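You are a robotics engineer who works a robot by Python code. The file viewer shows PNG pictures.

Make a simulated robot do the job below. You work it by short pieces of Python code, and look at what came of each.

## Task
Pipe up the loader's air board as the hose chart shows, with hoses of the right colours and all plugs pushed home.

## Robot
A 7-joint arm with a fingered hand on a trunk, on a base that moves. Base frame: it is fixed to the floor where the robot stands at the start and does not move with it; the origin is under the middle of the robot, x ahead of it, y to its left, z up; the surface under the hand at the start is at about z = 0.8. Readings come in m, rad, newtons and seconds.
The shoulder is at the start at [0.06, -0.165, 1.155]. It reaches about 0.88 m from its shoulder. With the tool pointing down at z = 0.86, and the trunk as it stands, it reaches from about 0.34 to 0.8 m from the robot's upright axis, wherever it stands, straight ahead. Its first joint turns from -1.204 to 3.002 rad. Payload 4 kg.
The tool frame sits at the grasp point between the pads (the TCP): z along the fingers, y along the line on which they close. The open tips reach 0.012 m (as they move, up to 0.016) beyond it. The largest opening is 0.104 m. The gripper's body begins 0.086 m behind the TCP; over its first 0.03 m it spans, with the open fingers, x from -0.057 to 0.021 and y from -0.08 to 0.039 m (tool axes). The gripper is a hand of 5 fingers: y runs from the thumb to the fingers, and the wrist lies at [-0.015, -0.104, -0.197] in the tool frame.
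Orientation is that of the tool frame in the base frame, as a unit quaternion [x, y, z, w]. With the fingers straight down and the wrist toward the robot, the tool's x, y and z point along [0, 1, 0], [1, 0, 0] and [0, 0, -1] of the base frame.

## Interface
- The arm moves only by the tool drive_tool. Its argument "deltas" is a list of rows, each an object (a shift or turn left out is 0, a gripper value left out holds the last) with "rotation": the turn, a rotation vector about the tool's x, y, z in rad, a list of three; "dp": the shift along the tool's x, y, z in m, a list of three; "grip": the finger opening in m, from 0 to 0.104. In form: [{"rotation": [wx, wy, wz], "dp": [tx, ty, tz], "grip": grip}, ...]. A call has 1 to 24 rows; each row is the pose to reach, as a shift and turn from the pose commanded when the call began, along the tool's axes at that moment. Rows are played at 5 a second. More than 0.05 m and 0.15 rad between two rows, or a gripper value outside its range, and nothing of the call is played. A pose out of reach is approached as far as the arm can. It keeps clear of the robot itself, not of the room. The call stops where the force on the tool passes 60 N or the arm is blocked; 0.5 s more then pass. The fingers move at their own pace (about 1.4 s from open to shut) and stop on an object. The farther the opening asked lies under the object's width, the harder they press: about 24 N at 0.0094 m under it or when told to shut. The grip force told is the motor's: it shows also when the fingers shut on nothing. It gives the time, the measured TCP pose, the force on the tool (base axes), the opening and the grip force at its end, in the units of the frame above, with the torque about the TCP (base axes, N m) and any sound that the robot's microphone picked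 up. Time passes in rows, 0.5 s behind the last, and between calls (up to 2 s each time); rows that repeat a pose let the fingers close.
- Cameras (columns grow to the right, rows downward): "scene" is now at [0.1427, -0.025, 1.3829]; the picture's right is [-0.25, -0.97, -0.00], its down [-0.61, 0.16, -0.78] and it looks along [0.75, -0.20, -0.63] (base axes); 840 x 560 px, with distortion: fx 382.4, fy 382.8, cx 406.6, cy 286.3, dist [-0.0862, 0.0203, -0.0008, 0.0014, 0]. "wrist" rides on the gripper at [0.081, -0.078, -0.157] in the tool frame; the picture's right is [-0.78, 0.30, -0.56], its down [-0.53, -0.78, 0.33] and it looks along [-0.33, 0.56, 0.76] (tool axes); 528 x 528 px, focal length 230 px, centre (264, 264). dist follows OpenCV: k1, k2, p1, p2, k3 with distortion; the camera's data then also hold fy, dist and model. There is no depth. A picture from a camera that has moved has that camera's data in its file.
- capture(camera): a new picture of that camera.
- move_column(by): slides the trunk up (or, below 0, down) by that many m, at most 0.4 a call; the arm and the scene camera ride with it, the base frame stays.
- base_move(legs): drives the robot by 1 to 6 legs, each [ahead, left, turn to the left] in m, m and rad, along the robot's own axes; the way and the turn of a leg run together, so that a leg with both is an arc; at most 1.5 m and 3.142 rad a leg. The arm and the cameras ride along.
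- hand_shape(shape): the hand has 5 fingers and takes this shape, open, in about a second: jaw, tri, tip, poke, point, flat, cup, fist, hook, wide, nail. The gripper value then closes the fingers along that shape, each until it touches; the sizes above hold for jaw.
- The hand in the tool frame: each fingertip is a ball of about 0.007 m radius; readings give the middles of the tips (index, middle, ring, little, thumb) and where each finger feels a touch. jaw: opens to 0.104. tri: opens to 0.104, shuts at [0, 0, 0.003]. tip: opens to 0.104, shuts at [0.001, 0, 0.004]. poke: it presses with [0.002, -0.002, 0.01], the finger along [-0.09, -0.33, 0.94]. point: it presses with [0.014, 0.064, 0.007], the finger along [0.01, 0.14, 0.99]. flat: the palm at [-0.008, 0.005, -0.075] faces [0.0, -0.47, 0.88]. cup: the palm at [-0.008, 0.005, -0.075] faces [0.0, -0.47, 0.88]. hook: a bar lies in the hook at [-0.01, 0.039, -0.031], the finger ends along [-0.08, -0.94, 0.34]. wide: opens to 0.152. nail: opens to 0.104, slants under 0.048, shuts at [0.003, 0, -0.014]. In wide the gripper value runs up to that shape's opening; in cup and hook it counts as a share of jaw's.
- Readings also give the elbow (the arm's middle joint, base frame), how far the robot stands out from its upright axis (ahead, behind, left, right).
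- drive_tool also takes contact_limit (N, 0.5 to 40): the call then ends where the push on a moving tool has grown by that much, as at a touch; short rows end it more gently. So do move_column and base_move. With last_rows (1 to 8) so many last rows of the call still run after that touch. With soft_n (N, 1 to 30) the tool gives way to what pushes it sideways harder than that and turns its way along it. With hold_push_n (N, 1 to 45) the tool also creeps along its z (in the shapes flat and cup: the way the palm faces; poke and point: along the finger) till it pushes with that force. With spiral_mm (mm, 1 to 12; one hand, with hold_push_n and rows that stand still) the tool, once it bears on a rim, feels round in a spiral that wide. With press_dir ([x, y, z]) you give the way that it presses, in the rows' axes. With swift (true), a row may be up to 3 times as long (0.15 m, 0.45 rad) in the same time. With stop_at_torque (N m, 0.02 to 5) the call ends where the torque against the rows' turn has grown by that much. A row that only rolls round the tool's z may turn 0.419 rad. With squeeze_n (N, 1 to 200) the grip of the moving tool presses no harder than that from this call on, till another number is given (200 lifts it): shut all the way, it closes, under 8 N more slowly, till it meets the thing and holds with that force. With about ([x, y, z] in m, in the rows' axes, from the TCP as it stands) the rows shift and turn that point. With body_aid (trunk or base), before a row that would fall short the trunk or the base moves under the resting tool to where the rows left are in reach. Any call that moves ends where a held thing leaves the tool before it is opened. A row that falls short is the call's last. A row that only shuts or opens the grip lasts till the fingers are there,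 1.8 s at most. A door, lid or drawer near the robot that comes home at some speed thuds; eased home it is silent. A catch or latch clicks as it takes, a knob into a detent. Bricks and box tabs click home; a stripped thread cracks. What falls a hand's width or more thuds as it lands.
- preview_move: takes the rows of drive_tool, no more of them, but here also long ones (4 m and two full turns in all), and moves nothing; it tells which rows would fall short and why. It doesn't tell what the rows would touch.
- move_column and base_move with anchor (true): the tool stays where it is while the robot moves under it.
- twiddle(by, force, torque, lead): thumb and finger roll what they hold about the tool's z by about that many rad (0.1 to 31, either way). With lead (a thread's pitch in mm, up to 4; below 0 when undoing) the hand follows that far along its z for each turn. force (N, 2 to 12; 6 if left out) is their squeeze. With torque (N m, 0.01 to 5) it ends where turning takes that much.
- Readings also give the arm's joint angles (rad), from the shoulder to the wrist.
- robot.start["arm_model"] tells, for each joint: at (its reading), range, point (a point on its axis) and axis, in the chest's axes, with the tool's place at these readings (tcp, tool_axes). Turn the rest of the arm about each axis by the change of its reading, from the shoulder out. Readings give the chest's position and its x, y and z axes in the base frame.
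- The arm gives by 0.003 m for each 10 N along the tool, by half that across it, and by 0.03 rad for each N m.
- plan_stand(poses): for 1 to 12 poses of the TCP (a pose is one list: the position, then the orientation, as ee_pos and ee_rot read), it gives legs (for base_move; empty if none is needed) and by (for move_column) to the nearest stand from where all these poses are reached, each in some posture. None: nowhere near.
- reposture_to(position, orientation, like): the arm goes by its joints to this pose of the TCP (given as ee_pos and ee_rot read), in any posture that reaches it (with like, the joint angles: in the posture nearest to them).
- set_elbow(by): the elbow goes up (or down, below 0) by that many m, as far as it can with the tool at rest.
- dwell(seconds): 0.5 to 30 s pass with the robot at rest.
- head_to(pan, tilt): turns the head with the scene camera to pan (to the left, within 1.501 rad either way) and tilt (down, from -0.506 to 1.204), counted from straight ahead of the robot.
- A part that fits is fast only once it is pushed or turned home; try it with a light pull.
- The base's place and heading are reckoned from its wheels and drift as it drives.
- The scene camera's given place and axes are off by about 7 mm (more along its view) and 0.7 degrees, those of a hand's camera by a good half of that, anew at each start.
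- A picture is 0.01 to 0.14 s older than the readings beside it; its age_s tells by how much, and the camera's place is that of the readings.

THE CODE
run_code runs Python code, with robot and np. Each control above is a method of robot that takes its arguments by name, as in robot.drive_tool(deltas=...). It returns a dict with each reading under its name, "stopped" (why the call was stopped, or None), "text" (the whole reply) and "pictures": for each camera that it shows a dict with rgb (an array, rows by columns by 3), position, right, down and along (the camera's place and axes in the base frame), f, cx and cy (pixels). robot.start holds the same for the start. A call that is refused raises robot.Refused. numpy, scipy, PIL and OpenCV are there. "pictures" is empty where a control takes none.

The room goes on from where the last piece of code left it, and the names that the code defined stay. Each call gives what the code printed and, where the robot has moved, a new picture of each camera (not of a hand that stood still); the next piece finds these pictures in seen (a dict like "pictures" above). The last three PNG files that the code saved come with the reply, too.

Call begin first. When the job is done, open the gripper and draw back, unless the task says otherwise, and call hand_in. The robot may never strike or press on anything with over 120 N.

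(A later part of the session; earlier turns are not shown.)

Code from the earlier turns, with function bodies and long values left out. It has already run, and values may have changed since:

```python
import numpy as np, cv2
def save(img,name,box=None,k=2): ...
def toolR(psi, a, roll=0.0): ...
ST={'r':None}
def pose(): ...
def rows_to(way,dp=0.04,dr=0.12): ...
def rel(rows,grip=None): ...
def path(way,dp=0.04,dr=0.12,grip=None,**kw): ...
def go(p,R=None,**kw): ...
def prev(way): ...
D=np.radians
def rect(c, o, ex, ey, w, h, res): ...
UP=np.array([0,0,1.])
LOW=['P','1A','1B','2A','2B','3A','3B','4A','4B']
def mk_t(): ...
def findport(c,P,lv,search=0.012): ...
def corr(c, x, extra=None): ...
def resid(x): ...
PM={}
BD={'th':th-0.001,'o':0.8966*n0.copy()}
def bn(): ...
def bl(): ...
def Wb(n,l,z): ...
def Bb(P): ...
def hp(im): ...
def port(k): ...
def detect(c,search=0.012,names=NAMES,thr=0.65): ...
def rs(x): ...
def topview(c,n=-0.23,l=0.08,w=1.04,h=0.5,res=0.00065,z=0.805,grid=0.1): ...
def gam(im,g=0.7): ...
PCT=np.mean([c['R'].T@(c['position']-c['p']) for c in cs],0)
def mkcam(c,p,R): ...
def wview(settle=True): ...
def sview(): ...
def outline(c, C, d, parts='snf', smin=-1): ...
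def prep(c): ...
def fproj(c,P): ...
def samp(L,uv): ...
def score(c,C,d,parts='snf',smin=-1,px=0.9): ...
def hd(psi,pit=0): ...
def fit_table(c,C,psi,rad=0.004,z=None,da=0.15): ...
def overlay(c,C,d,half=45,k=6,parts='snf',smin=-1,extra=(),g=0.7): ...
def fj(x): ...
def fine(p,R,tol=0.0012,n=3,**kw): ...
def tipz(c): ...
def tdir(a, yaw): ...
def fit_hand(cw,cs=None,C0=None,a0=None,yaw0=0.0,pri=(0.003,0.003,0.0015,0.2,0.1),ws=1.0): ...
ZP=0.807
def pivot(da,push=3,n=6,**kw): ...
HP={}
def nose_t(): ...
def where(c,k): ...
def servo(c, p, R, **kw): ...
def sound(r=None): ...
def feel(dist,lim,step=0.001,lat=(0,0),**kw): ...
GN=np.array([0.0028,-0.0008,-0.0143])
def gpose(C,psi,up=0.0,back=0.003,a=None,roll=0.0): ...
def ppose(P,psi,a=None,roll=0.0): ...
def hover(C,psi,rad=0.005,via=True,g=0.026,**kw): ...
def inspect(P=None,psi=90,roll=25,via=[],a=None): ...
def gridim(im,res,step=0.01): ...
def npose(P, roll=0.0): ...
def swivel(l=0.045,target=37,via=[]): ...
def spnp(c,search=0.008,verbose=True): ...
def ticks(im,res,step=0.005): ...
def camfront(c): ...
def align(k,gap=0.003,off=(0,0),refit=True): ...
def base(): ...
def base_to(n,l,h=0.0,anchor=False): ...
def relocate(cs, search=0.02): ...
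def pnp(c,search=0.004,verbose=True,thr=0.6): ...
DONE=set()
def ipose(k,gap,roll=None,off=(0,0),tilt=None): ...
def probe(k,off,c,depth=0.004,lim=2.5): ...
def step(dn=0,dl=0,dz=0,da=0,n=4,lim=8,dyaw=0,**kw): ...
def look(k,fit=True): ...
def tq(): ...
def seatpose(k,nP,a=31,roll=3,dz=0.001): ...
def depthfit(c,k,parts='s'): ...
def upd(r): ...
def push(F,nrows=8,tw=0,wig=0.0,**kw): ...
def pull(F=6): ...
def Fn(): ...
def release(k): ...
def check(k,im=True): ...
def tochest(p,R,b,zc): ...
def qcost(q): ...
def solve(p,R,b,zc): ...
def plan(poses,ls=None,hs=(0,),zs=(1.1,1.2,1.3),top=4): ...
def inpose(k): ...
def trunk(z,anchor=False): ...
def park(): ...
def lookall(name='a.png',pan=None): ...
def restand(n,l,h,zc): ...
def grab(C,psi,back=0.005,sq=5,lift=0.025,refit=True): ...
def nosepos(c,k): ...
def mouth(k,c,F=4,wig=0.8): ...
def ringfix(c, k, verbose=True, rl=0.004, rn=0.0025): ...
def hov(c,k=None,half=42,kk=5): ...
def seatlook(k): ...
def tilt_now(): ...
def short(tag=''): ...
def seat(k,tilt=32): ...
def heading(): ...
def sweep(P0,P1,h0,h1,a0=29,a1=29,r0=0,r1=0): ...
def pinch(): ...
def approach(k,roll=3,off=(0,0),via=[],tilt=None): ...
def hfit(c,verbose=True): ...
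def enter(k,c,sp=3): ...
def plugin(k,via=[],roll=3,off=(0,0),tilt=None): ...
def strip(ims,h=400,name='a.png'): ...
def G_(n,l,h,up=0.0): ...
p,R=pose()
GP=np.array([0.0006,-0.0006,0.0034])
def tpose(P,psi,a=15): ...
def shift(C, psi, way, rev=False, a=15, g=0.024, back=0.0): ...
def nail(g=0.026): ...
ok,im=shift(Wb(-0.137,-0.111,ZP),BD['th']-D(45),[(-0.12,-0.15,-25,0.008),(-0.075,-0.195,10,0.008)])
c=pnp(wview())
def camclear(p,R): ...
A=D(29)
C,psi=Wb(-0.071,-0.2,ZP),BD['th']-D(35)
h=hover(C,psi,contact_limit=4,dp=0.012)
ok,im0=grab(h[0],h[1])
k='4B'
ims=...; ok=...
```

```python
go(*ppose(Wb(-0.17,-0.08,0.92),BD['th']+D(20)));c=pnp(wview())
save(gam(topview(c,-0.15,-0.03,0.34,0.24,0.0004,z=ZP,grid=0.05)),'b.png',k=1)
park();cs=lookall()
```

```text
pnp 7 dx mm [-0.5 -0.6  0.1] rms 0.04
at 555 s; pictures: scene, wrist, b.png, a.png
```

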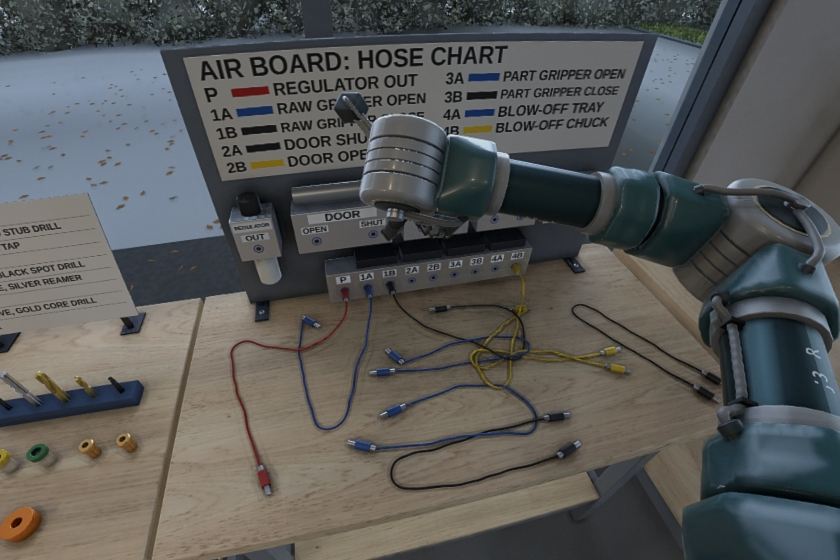

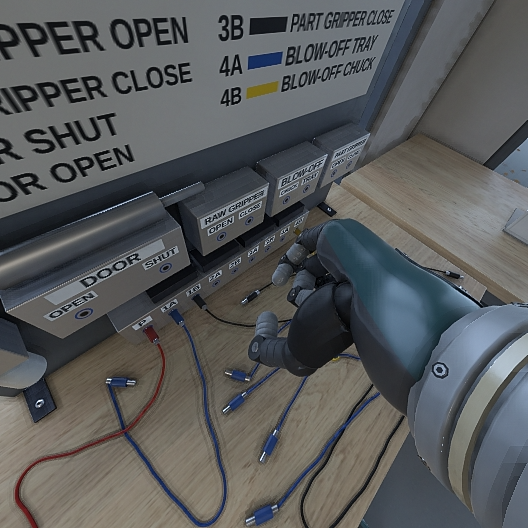

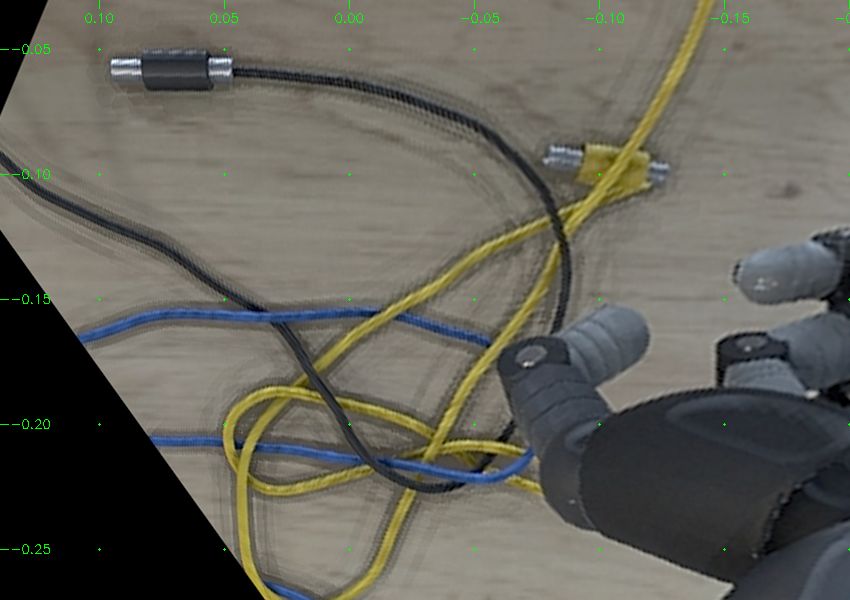

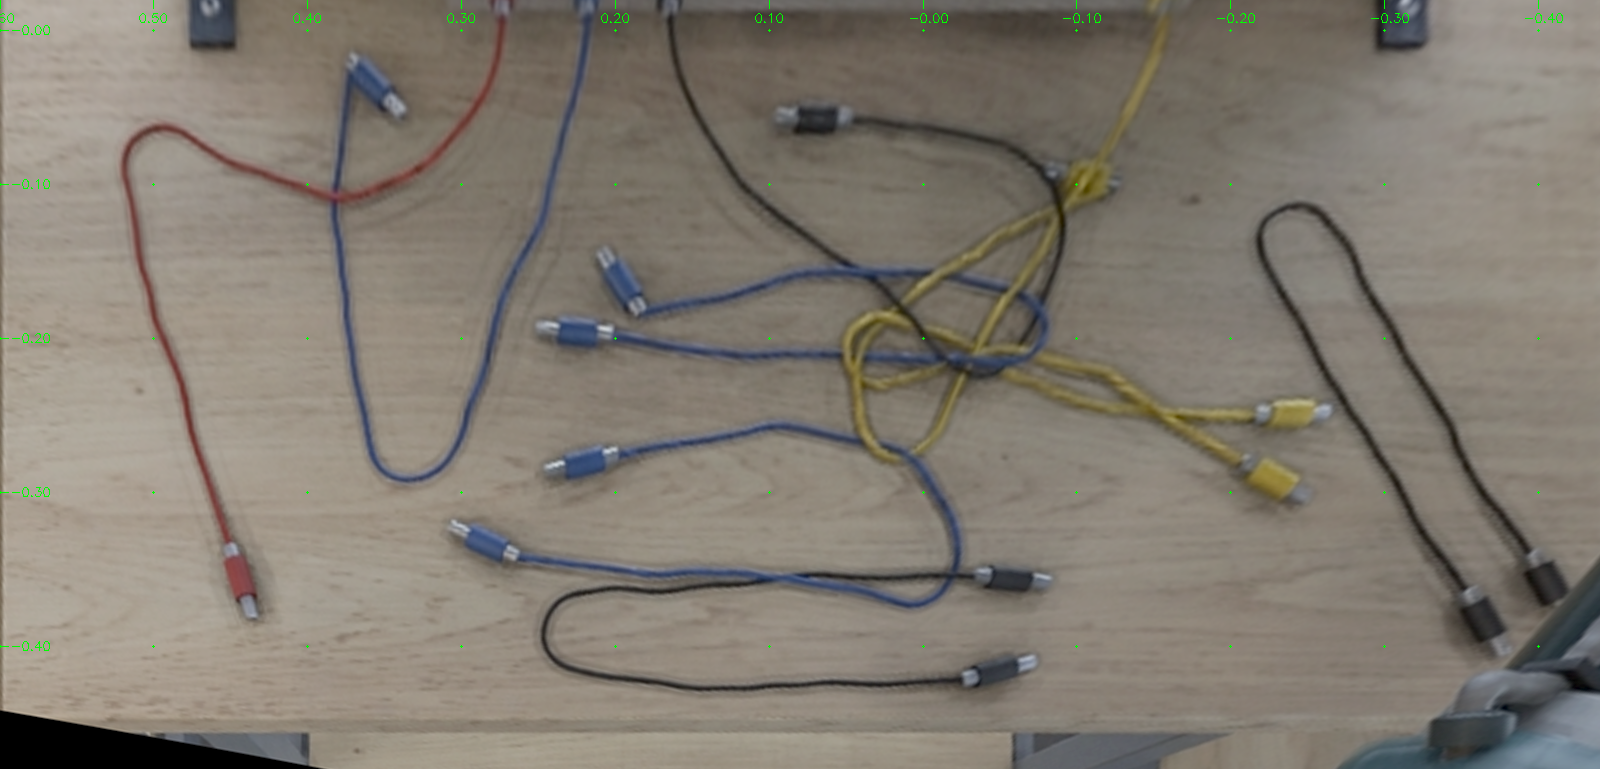

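```python
A=D(25)
def plugin(k,via=[],roll=3,off=(0.0004,0.001),tilt=None):
    c,ims=approach(k,roll,off,via,tilt)
    if c is None:return False,ims
    c,e=enter(k,c);ims.append(hov(c,k))
    if e[0]<0.0025:print('NOT IN');return False,ims
    snap,i2=seat(k,32 if k in LOW else 0)
    if not snap:print('NO SNAP');return False,ims+i2
    release(k);DONE.add(k);ims.append(check(k));return True,ims
C,hh=Wb(-0.28,0.218,ZP),100
w1=sweep(pinch(),C+0.08*UP,30,hh,29,25);w4=sweep(C+0.06*UP,Wb(-0.14,-0.04,0.88),hh,10,25,29)
print(prev(w1+[gpose(C,BD['th']+D(hh))]+w4+[inpose('4A')]))
```

```text
every row is in reach
fingertips at the last pose, as now bent (base frame): [[0.826, -0.318, 0.846], [0.806, -0.289, 0.872], [0.79, -0.281, 0.87], [0.777, -0.277, 0.87], [0.836, -0.278, 0.85]]
at 555 s; pictures: scene, wrist
```

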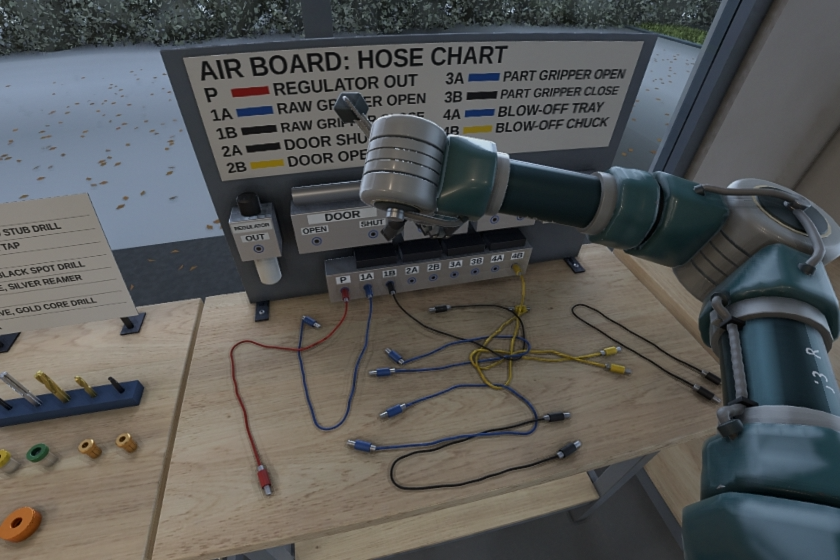

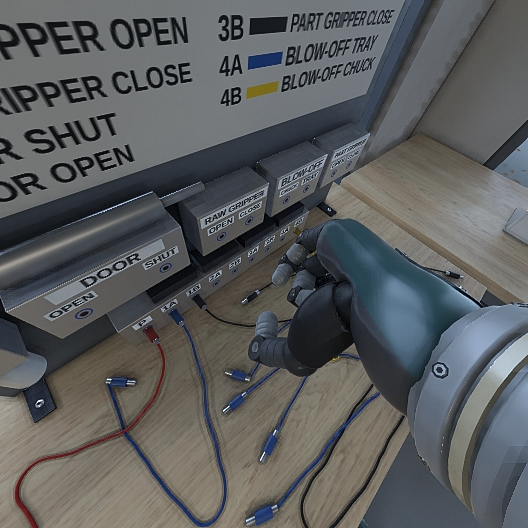

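```python
path(w1);h=hover(C,BD['th']+D(hh),via=False);ok,im0=grab(h[0],h[1]);ims=[im0];k='4A'
if ok:
    ok,i2=plugin(k,via=w4);ims+=i2
strip(ims,330,'b.png')
if ok: park();cs=lookall()
```

```text
fit [-0.2815  0.2222  0.807 ] 103.7 8.5
fit [-0.2808  0.2215  0.807 ] 103.5 8.6
down | t 564.8 F [ 0.3 -0.2  2.8] w 0.0259 gf 0.0 x---x
lift (tips z 0.8080) | t 568.3 F [ 0.1 -0.1 -0.2] w 0.0094 gf 5.9 x---x
hand: C [ 6.8  0.5 -9.1] yaw -3.1 sc 8.2
pnp 3 dx mm [ 0.1 -0.1  0.8] rms 0.04
hand: C [ 7.   0.3 -9. ] yaw -3.5 sc 6.6
nose vs 4A: n,l,z mm [-31.7   1.9  -1.4] yaw -0.1 pitch 8.1
ring score 0.212 dl,dn 0.6 -0.3
nose vs 4A: n,l,z mm [-16.5   1.    2.4] yaw -1.1 pitch 7.9
ring score 0.171 dl,dn 1.0 -0.0
nose vs 4A: n,l,z mm [-5.6 -0.5 -0.5] yaw -0.6 pitch 7.9
ring score 0.156 dl,dn 0.4 -0.0
nose vs 4A: n,l,z mm [-3.6  0.3  1.2] yaw -0.5 pitch 7.8
cam front -0.0194
feel moved [ 4.4  1.  -1.2] stop=False | t 579.6 F [-1.7 -1.4  0.1] w 0.0082 gf 10.5 x---x
   >> 596.9 the tool went since the first touch: [0.0044, -0.0007, 0.0014]
None | t 596.9 F [-5.   0.2 -0.2] w 0.0077 gf 24.1 x---x
hand: C [ 6.2  1.3 -9.3] yaw 0.0 sc 5.5
nose vs 4A: n,l,z mm [5.9 1.3 3.5] yaw -0.5 pitch 9.9
   gap 7.4 sc 4.1 pinch [-24.8   3.8   1.7] tq [-0.    0.05 -0.08] cam -0.019
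step [ 1.2 -0.6  0.8] stop=False | t 598.2 F [-1.  -3.6  0.2] w 0.0074 gf 23.9 x---x
push 13: [ 1.8 -1.3 -0.1]  | t 600.2 F [-12.8  -2.3   1. ] w 0.0076 gf 24.2 x---x
   gap 6.0 sc 5.9 pinch [-22.    2.4   1.6] tq [ 0.01  0.05 -0.07] cam -0.0189
push 15: [-0.3 -1.1  0.3]  | t 602.1 F [-13.8  -1.7   0.5] w 0.008 gf 24.0 x---x
   gap 4.8 sc 4.7 pinch [-20.9   2.8   1.7] tq [-0.01  0.08 -0.08] cam -0.0179
push 17: [ 2.5 -0.8 -0.6]  | t 604.1 F [-14.4  -2.2   0.1] w 0.0081 gf 23.8 x---x
   gap 2.8 sc 6.8 pinch [-18.6   1.7   1.8] tq [ 0.04  0.06 -0.06] cam -0.016
   >> 606.4 heard: snap
push 18: [3.7 0.8 0. ]  | t 606.4 F [-16.1  -1.    1.9] w 0.0084 gf 24.5 x---x
   gap 1.0 sc 5.8 pinch [-15.6   2.5   2. ] tq [ 0.02 -0.02 -0.1 ] cam -0.012
push 15: [ 0.6 -0.3 -0.7]  | t 608.3 F [-13.7  -1.6   1.4] w 0.0084 gf 23.7 x---x
   gap 0.8 sc 5.4 pinch [-15.1   2.6   1.7] tq [-0.01  0.08 -0.12] cam -0.0115
step [-0.6 -0.3 -0.1] stop=False | t 609.1 F [-4.2 -2.8  1.4] w 0.0085 gf 23.7 x---x
step [-1.9  0.1  0.7] stop=False | t 609.7 F [ 1.9 -3.6  1.4] w 0.0082 gf 24.0 x---x
released | t 613.3 F [-0.1 -1.1  0.7] w 0.0192 gf 0.0 
pnp 6 dx mm [ 0.3 -0.3  0.4] rms 0.03
CHECK 4A gap -2.0 sc 7.3
at 618 s; pictures: scene, wrist, b.png, a.png
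```

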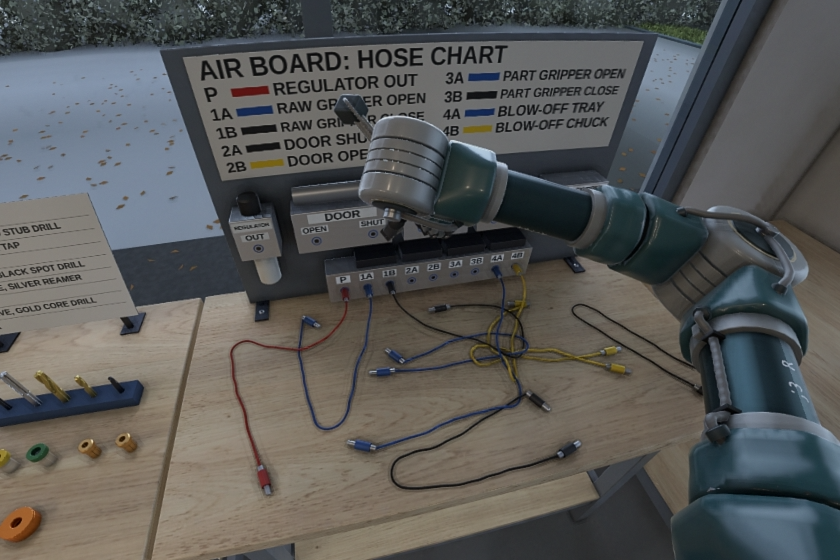

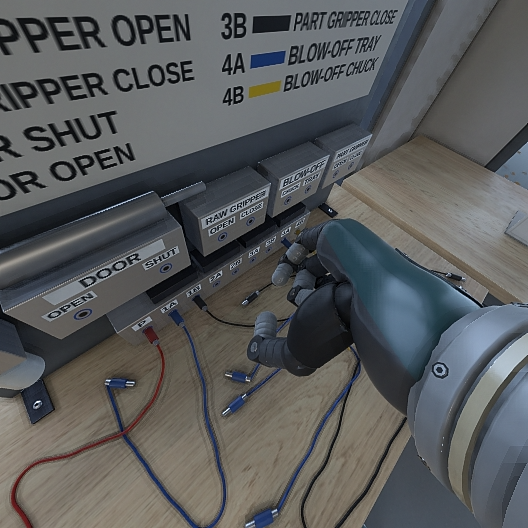

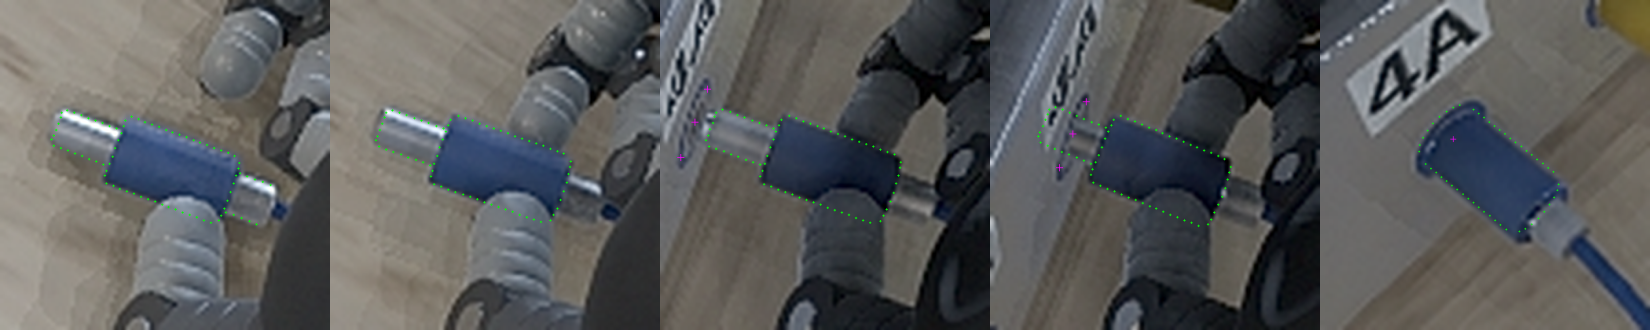

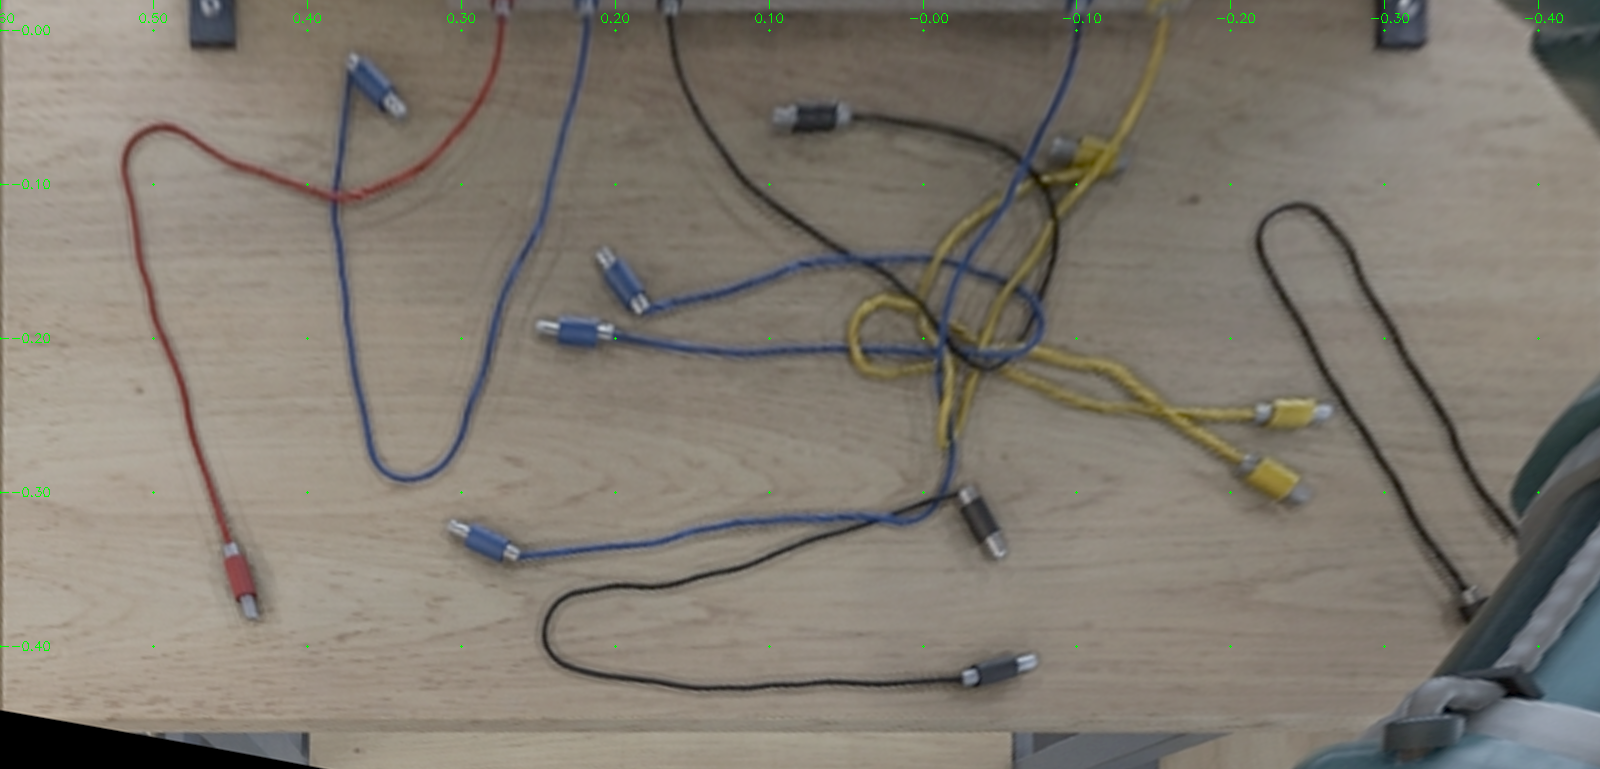

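```python
go(*ppose(Wb(-0.15,-0.14,0.93),BD['th']+D(50),D(15)));go(*ppose(Wb(-0.1,-0.18,0.89),BD['th']+D(80),D(15)));c1=pnp(wview())
go(*ppose(Wb(-0.15,-0.16,0.88),BD['th']+D(30),D(20)));c2=pnp(wview())
save(np.hstack([gam(topview(c,-0.085,-0.11,0.18,0.15,0.00025,z=ZP,grid=0.02)) for c in(c1,c2)]),'a.png',k=1)
```

```text
>> 622.8 out of reach, approached as far as the arm can: row 5 (row 5: joint 7 at its end (1 is at the shoulder); short by 0.009 m and 0.07 rad)
SHORT 0.0111 0.065
t: 622.8 | ee_pos: [0.7171, -0.3718, 0.8783] | ft_force: [-0.1, -0.2, -0.4] | torque: [0.0, 0.01, -0.02] | gripper_width: 0.026 | grip_force: 0.0 | fingertips: [[0.0026, 0.0207, -0.0149], [-0.0082, -0.0041, -0.0465], [-0.0243, -0.0074, -0.0554], [-0.0361, -0.0082, -0.0624], [0.0041, -0.0207, -0.0148]] | joint angles: [1.072, 1.098, -1.19, 1.035, -1.557, 0.719, -2.99] | out of reach, approached as far as the arm can: row 5 (row 5: joint 7 at its end (1 is at the shoulder); short by 0.009 m and 0.07 rad)
pnp 5 dx mm [-0.8 -0.9 -0.5] rms 0.06
pnp 2 dx mm [-0.  -0.5 -0.4] rms 0.06
at 626 s; pictures: scene, wrist, a.png
```

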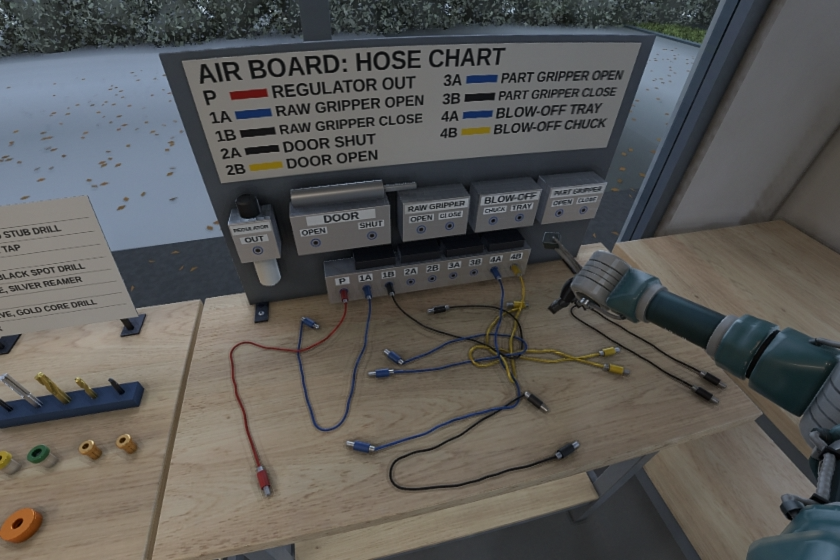

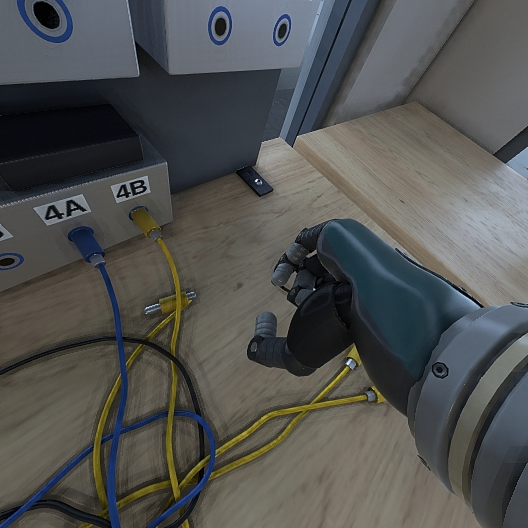

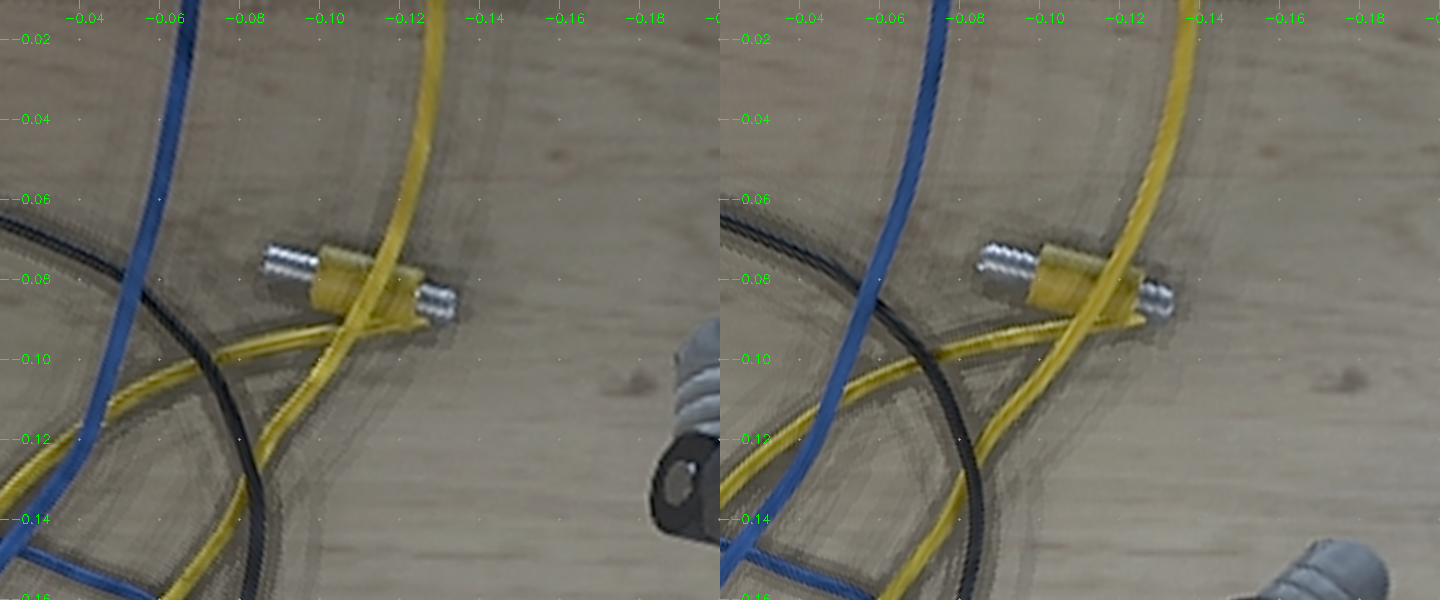

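```python
def T_(n,l,h,a=15): return tpose(Wb(n,l,0.81),BD['th']+D(h),a)
o=plan([T_(-0.085,-0.13,76),T_(-0.075,-0.2,-20),T_(-0.057,0.07,90),T_(-0.262,0.2,70)],ls=(0.0,0.1,0.2,0.3),hs=(-15,0,15),top=3)
o=plan([G_(-0.38,-0.365,-150),G_(-0.3,-0.25,-75,0.05),inpose('3B')],ls=(-0.1,0.0,0.1,0.2),hs=(-15,0,15),top=4)
```

```text
14.1 [-0.74  0.1 ] 0 1.1 [[1.6, 1.0, -1.9, 1.6, -2.1, 0.7, -1.9], [1.6, 0.5, -2.0, 1.1, -1.9, 1.6, -0.5], [1.5, 0.5, -1.8, 1.4, -2.1, 0.8, -1.9], [1.7, 0.2, -2.0, 2.0, -2.3, 1.4, -0.7]]
14.3 [-0.74  0.  ] 15 1.1 [[1.5, 1.2, -1.8, 1.8, -2.3, 0.9, -1.6], [1.7, 0.7, -2.1, 1.3, -1.8, 1.7, -0.3], [1.5, 0.7, -1.8, 1.5, -2.2, 0.9, -1.7], [1.7, 0.2, -2.0, 1.9, -2.2, 1.5, -0.6]]
15.1 [-0.74  0.  ] 15 1.2 [[1.4, 1.1, -1.9, 1.7, -2.5, 0.7, -1.4], [1.5, 0.7, -2.0, 1.2, -1.9, 1.6, -0.2], [1.4, 0.6, -1.8, 1.4, -2.4, 0.7, -1.5], [1.4, 0.2, -2.1, 1.8, -2.5, 1.4, -0.6]]
11.1 [-0.74  0.1 ] 15 1.3 [[0.8, 1.2, -1.7, 0.7, -0.9, 1.5, 0.8], [1.2, 1.1, -2.0, 1.5, -1.7, 1.6, 0.7], [1.2, 0.5, -2.0, 1.0, -2.4, 1.3, -0.2]]
13.3 [-0.74  0.  ] 15 1.3 [[0.7, 1.2, -1.6, 1.1, -1.0, 1.4, 1.1], [1.2, 0.9, -2.0, 1.6, -1.6, 1.6, 0.9], [1.2, 0.2, -2.0, 0.8, -2.3, 1.3, -0.2]]
20.4 [-0.74  0.1 ] 15 1.2 [[0.9, 1.4, -1.6, 1.1, -1.0, 1.6, 1.0], [1.5, 1.2, -2.1, 1.7, -1.7, 1.8, 0.7], [1.4, 0.6, -2.0, 1.3, -2.3, 1.4, -0.2]]
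21.2 [-0.74  0.1 ] 0 1.3 [[1.0, 0.8, -1.7, 0.6, -1.1, 1.7, 0.8], [1.3, 0.7, -2.1, 1.4, -1.7, 1.6, 0.6], [1.2, 0.1, -2.0, 0.7, -2.3, 1.2, -0.3]]
at 626 s; pictures: none, as the robot has not moved
```

```python
park();restand(-0.745,0.1,10,1.18)
path([ppose(Wb(-0.17,-0.1,0.98),BD['th']+D(60),D(15))]);c=wview();relocate([c])
ok,im=shift(Wb(-0.081,-0.112,ZP),BD['th']+D(76),[(-0.085,-0.175,76,0.004),(-0.085,-0.195,35,0.008),(-0.09,-0.195,-15,0.008)],g=0.019,back=0.0175)
p,R=pose();go(*tpose(Wb(-0.15,-0.13,0.89),BD['th']+D(20),20));c=pnp(wview())
strip([im,gam(topview(c,-0.12,-0.13,0.28,0.18,0.0004,z=ZP,grid=0.05))],450)
```

```text
base [-0.742   0.1032  0.1675] None
relocate 18 [ 0.6 -1.1  2.9] rms 0.12
relocate 18 [0.  0.  0.1] rms 0.12
relocate 9 [-0.3  0.1 -2.3] rms 0.12
relocate 9 [ 0.  0. -0.] rms 0.12
fit [-0.0783 -0.1124  0.807 ] 74.7 6.3
STOPPED: stopped in row 5: the force on the tool changed by as much as was asked; the commanded pose now lies on the row's line, as far along as the tool got
down | t 647.8 F [-0.8  0.7  2.7] w 0.0141 gf 0.0 x----
too high 0.8172759363503568
pnp 4 dx mm [ 0.2 -0.1  0.6] rms 0.04
at 651 s; pictures: scene, wrist, a.png
```

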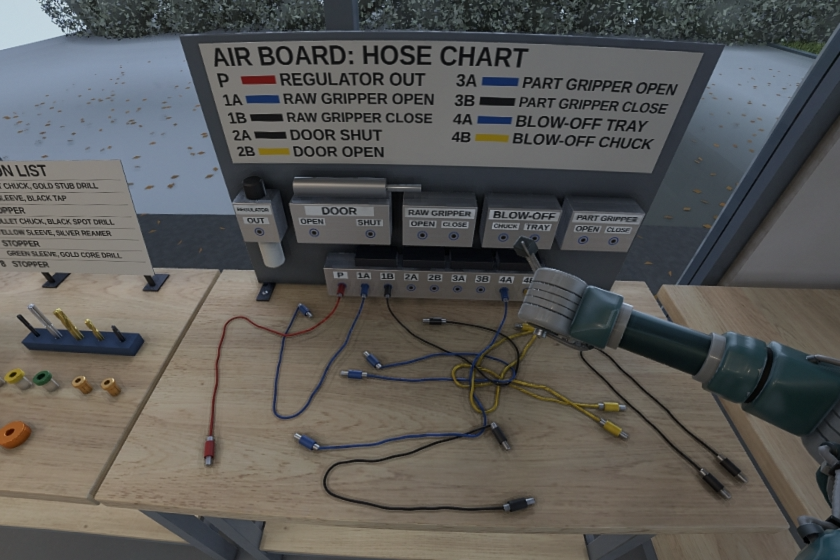

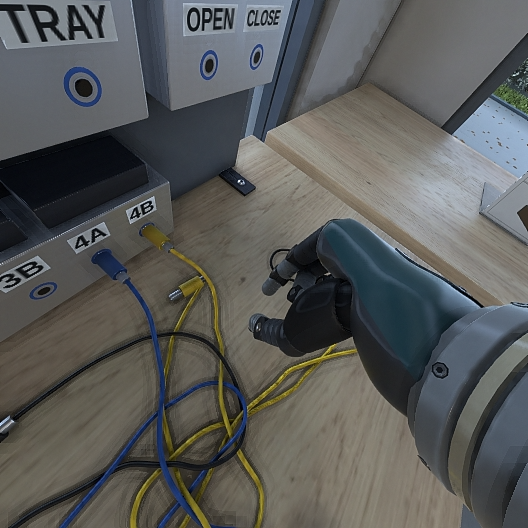

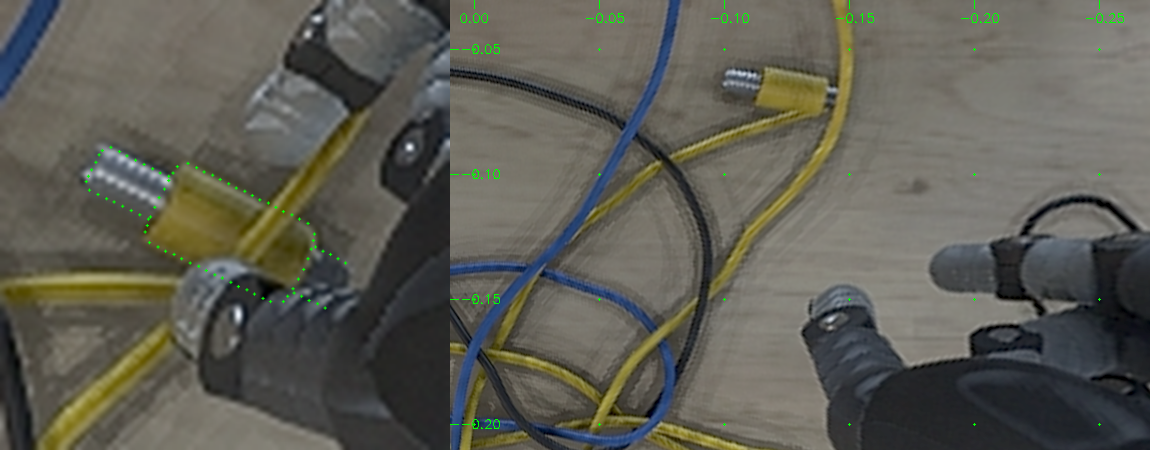

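```python
def shift(C,psi,way,rev=False,a=15,g=0.024,back=0.0,lift=0.008):
    off=np.pi if rev is True else float(rev)
    hp_=psi+off
    if not go(*tpose(C-back*hd(psi)+0.06*UP,hp_,a)):return False,None
    if ST['r']['shape']!='tip':upd(robot.hand_shape(shape='tip'))
    upd(robot.drive_tool(deltas=[{'grip':g}]))
    go(*tpose(C-back*hd(psi)+0.02*UP,hp_,a),dp=0.012,contact_limit=3);c=wview();C,psi,sc=fit_table(c,C,psi,rad=0.004);print('fit',Bb(C),round(np.degrees(psi-BD['th']),1),round(sc,1))
    im=overlay(c,C,hd(psi),42,5);hp_=psi+off
    if sc<4.5:return False,im
    C=C-back*hd(psi)
    go(*tpose(C+0.014*UP,hp_,a),dp=0.004,contact_limit=3);wview();go(*tpose(C+0.008*UP,hp_,a),dp=0.003,contact_limit=3)
    p,R=tpose(C-0.002*UP,hp_,a);upd(robot.drive_tool(deltas=rel(rows_to([(p,R)],0.0015)),contact_limit=2.5))
    dn=(R.T@-UP).tolist();upd(robot.drive_tool(deltas=[{}]*4,hold_push_n=3,press_dir=dn));short('down')
    p,R=pose();zt=(p+R@GP)[2]
    if zt>0.8118:print('too high',zt);go(p+0.03*UP,R,dp=0.01);return False,im
    upd(robot.drive_tool(deltas=[{'grip':0.0}]*7,hold_push_n=3,press_dir=dn,squeeze_n=4));short('shut')
    p,R=pose()
    ok=path([(p+lift*UP,R)]+[tpose(Wb(n,l,zt+z),BD['th']+D(hh)+off,a) for n,l,hh,z in way],dp=0.02,dr=0.1);short('moved')
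    p,R=pose()
    if ok: upd(robot.drive_tool(deltas=rel(rows_to([(p+(zt-0.002-(p+R@GP)[2])*UP,R)],0.003)),contact_limit=2))
    upd(robot.drive_tool(deltas=[{'grip':g}]));p,R=pose();go(p+0.05*UP,R,dp=0.015)
    return ok,im
go(*tpose(Wb(-0.13,0.0,0.9),BD['th']+D(55),15));c=pnp(wview())
C,psi,sc=fit_table(c,Wb(-0.057,0.07,ZP),BD['th']+D(90),rad=0.006);print(Bb(C),np.degrees(psi-BD['th']),sc)
print(prev([tpose(C+0.05*UP,psi),tpose(C,psi),T_(-0.265,0.19,70)]))
ok,im=shift(C,psi,[(-0.09,0.08,90,0.03),(-0.24,0.13,80,0.03),(-0.265,0.185,70,0.012)],lift=0.012)
park();cs=lookall()
```

```text
pnp 10 dx mm [-0.4  0.9  1.1] rms 0.1
[-0.0561  0.07    0.807 ] 90.02750560248249 8.60836124420166
every row is in reach
fingertips at the last pose, as now bent (base frame): [[0.675, 0.01, 0.81], [0.647, 0.003, 0.857], [0.633, -0.01, 0.861], [0.625, -0.018, 0.864], [0.647, 0.029, 0.811]]
fit [-0.0555  0.0702  0.807 ] 90.2 7.3
down | t 665.0 F [ 0.1 -0.2  2.9] w 0.0251 gf 0.0 ----x
shut | t 667.1 F [-0.5 -0.2  3. ] w 0.0059 gf 4.1 x---x
moved | t 670.6 F [ 0.4  0.3 -0.6] w 0.0075 gf 3.2 x---x
at 678 s; pictures: scene, wrist, a.png
```

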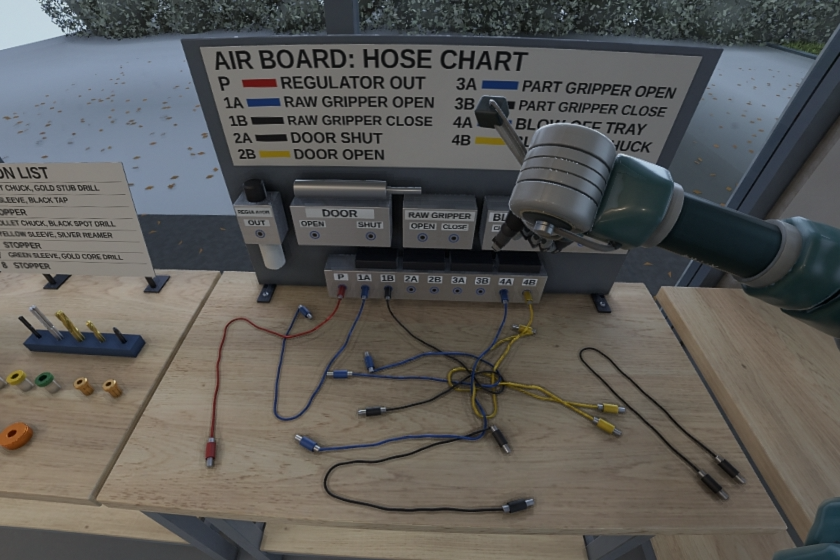

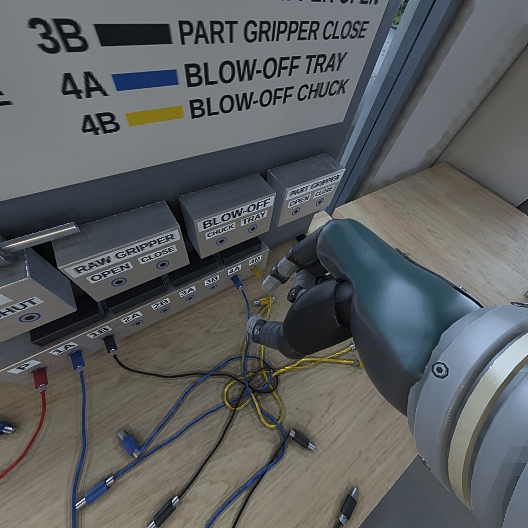

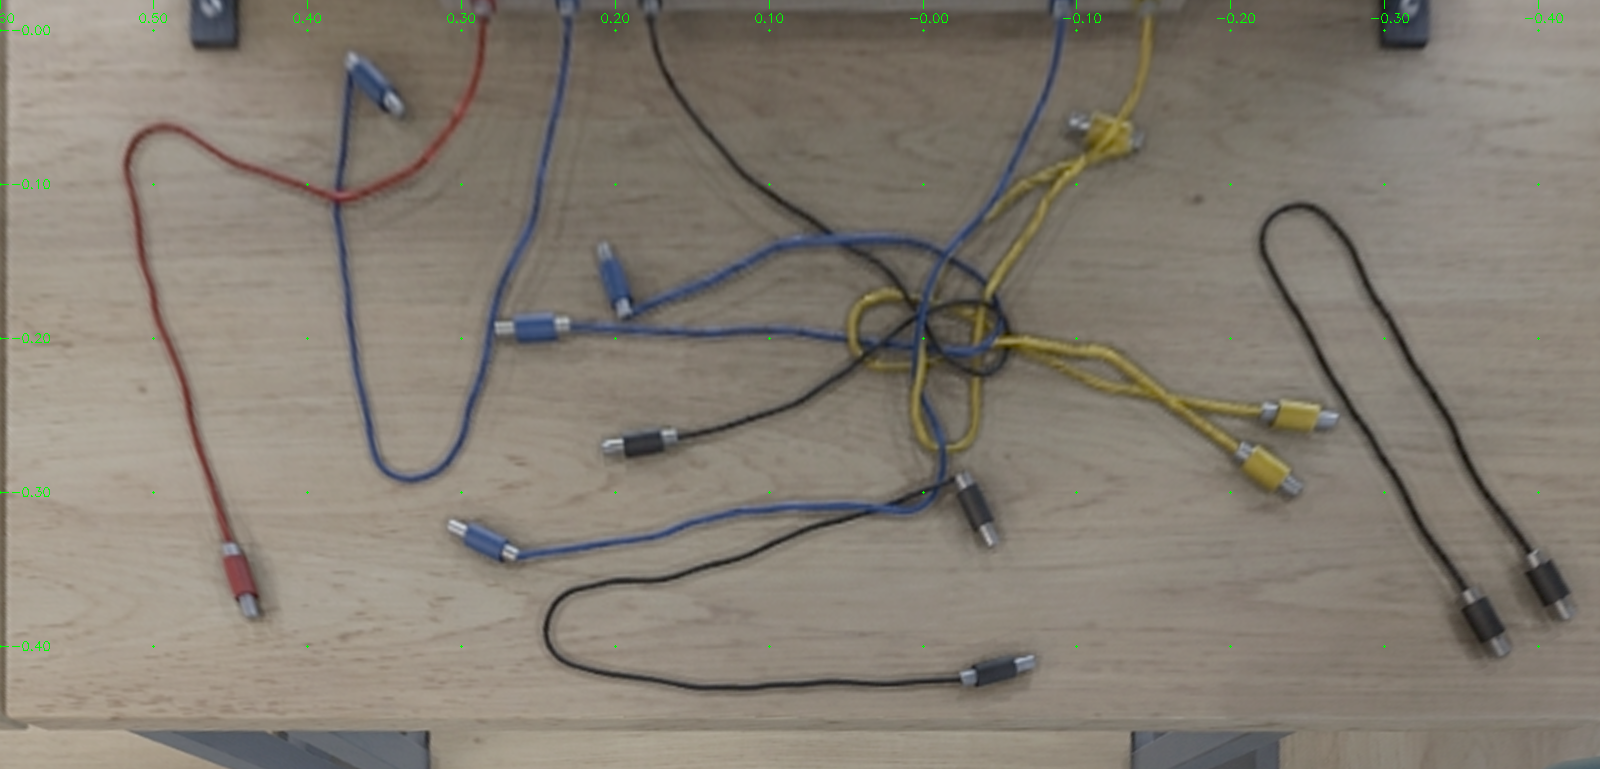

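```python
def grab(C,psi,back=0.005,sq=5,lift=0.025,refit=True,dpsi=0.0):
    dq=D(dpsi)
    def gp(C,psi,up): return gpose(C-back*hd(psi),psi+dq,up,0.0)
    go(*gp(C,psi,0.016),dp=0.01,contact_limit=3);c=wview()
    if refit: C,psi,sc=fit_table(c,C,psi,rad=0.002,da=0.07);print('fit',Bb(C),round(np.degrees(psi-BD['th']),1),round(sc,1))
    else: sc=9
    im=overlay(c,C,hd(psi),42,5)
    if sc<4.0: print('poor fit');return False,im
    p,R=gp(C,psi,0.009);go(p,R,dp=0.003,contact_limit=3)
    p,R=gp(C,psi,-0.002)
    r=upd(robot.drive_tool(deltas=rel(rows_to([(p,R)],0.0015)),contact_limit=2.5))
    dn=(R.T@-UP).tolist()
    upd(robot.drive_tool(deltas=[{}]*5,hold_push_n=3,press_dir=dn));short('down')
    zt=pinch()[2]
    if zt>0.8115:
        print('tips too high',zt);p,R=pose();go(p+0.025*UP,R,dp=0.008);return False,im
    upd(robot.drive_tool(deltas=[{'grip':0.0}]*7,hold_push_n=3,press_dir=dn,squeeze_n=sq))
    p,R=pose();a=min(D(21),A)
    HP.clear();HP.update(C=GN+0.0034*np.array([-np.sin(a),0,np.cos(a)])+back*tdir(a,0),a=a,yaw=D(-2),d=tdir(a,D(-2)),roll=0.0)
    ok=go(p+lift*UP,R,dp=0.007)
    upd(robot.drive_tool(deltas=[{'grip':0.0}]*2,squeeze_n=12));short(f'lift (tips z {zt:.4f})')
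    c=wview(False);hfit(c)
    return ok and ST['r']['gripper_width']>0.005,np.hstack([im,hov(c,kk=5)])
def seat(k,tilt=32):
    ims=[];snap=False
    da=(tilt-tilt_now()) if tilt else 0
    c,g,im=seatlook(k);e=Bb(c['p']+c['R']@GN)-PM[k]
    step(dl=float(np.clip(1.0-e[1]*1e3,-1.5,1.5))*0.6,dz=float(np.clip(2.8-e[2]*1e3,-2,3)),da=da,n=5,lim=15,squeeze_n=24)
    for F in(13,15,17,18,18,19):
        push(F,9,6,0.8,squeeze_n=24);snap=any('snap' in x or 'click' in x for x in sound())
        c,g,im=seatlook(k)
        if snap or (k in LOW and camfront(c)>-0.003) or ST['r']['gripper_width']<0.004:break
    ims.append(im)
    if snap: push(15,9,4,0.4);c,g,im=seatlook(k)
    return snap,ims
nail();restand(-0.745,0.3,5,1.2)
A=D(24);C,hh=Wb(-0.162,0.2,ZP),17
go(*gpose(C,BD['th']+D(hh),0.1));c=wview();relocate([c])
h=hover(C,BD['th']+D(hh),via=False,g=0.024);ok,im0=grab(h[0],h[1],back=0.004,dpsi=-9);ims=[im0];k='3A'
if ok:
    ok,i2=plugin(k,via=[ppose(Wb(-0.14,0.15,0.87),BD['th']+D(10),D(27)),ppose(Wb(-0.12,0.05,0.87),BD['th']+D(5),D(29))]);ims+=i2
strip(ims,330,'b.png')
if ok: park();cs=lookall()
```

```text
base [-0.7441  0.3013  0.0929] None
relocate 19 [2.9 4.4 5.3] rms 0.24
relocate 19 [ 0.  -0.   0.1] rms 0.24
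relocate 8 [-1.  -0.6  1.9] rms 0.2
relocate 8 [-0.  0.  0.] rms 0.2
fit [-0.1653  0.2018  0.807 ] 18.4 7.1
fit [-0.1648  0.2017  0.807 ] 18.4 7.1
down | t 694.7 F [-0.1 -0.6  2.7] w 0.025 gf 0.2 ----x
lift (tips z 0.8084) | t 698.9 F [ 0.1  0.  -0.1] w 0.0088 gf 5.8 x---x
hand: C [  4.3   0.7 -10.1] yaw -5.8 sc 7.3
pnp 5 dx mm [-0.5 -0.2  0.2] rms 0.14
hand: C [  4.4   0.6 -10. ] yaw -8.9 sc 6.4
nose vs 3A: n,l,z mm [-36.3   3.6   0.3] yaw 4.8 pitch 7.6
ring score 0.181 dl,dn 0.0 -0.0
nose vs 3A: n,l,z mm [-13.1  -0.8  -0.1] yaw 3.0 pitch 8.2
ring score 0.121 dl,dn 0.4 0.2
nose vs 3A: n,l,z mm [-4.1 -0.5  1.4] yaw 2.4 pitch 8.3
ring score 0.121 dl,dn -0.4 0.5
nose vs 3A: n,l,z mm [-3.5 -0.2  0.8] yaw 2.4 pitch 8.1
cam front -0.0146
feel moved [ 2.5 -1.   0.1] stop=False | t 707.6 F [-1.6  0.  -0.7] w 0.0075 gf 10.1 x---x
   >> 724.6 the tool went since the first touch: [0.0026, 0.0013, -0.001]
None | t 724.6 F [-5.4  2.  -0.4] w 0.0072 gf 23.6 x---x
hand: C [  3.3   1.2 -10.5] yaw -6.3 sc 6.3
nose vs 3A: n,l,z mm [ 2.8 -0.4 -0.7] yaw 2.6 pitch 9.1
   gap 9.8 sc 6.2 pinch [-24.7   0.9  -1.4] tq [0.01 0.02 0.07] cam -0.0117
step [-0.8 -1.5  1.1] stop=False | t 726.0 F [-4.2  0.  -1.1] w 0.007 gf 24.1 x---x
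push 13: [ 3.   0.1 -0.4]  | t 728.0 F [-12.5   1.2   0.5] w 0.0073 gf 23.6 x---x
   gap 8.8 sc 6.5 pinch [-22.2  -0.   -0.3] tq [-0.06  0.    0.03] cam -0.0141
push 15: [ 1.4 -0.7  1.9]  | t 730.1 F [-13.5   1.   -0.1] w 0.0075 gf 23.9 x---x
   gap 8.6 sc 5.9 pinch [-21.3  -0.2  -0.3] tq [-0.03  0.03  0.05] cam -0.0129
push 17: [ 1.2  0.2 -0.7]  | t 732.1 F [-14.7   0.9   1.3] w 0.0076 gf 23.7 x---x
   gap 8.0 sc 4.9 pinch [-19.3  -0.2   0.2] tq [ 0.01  0.05 -0.05] cam -0.0122
push 18: [-0.1  0.1  0.1]  | t 734.1 F [-17.2   2.1   1.1] w 0.008 gf 24.4 x---x
   gap 7.4 sc 5.4 pinch [-17.8   0.6   0.2] tq [ 0.01  0.07 -0.07] cam -0.0101
push 18: [ 0.4 -0.4 -0.7]  | t 736.1 F [-17.    2.7   1.5] w 0.0081 gf 24.0 x---x
   gap 6.6 sc 4.6 pinch [-16.7   0.4  -0. ] tq [ 0.04 -0.01 -0.07] cam -0.0091
push 19: [0.4 0.4 0.1]  | t 738.4 F [-18.2   2.    1.9] w 0.0083 gf 24.5 x---x
   gap 6.4 sc 4.6 pinch [-16.4   0.8   0.9] tq [ 0.01  0.02 -0.06] cam -0.008
NO SNAP
at 738 s; pictures: scene, wrist, b.png
```

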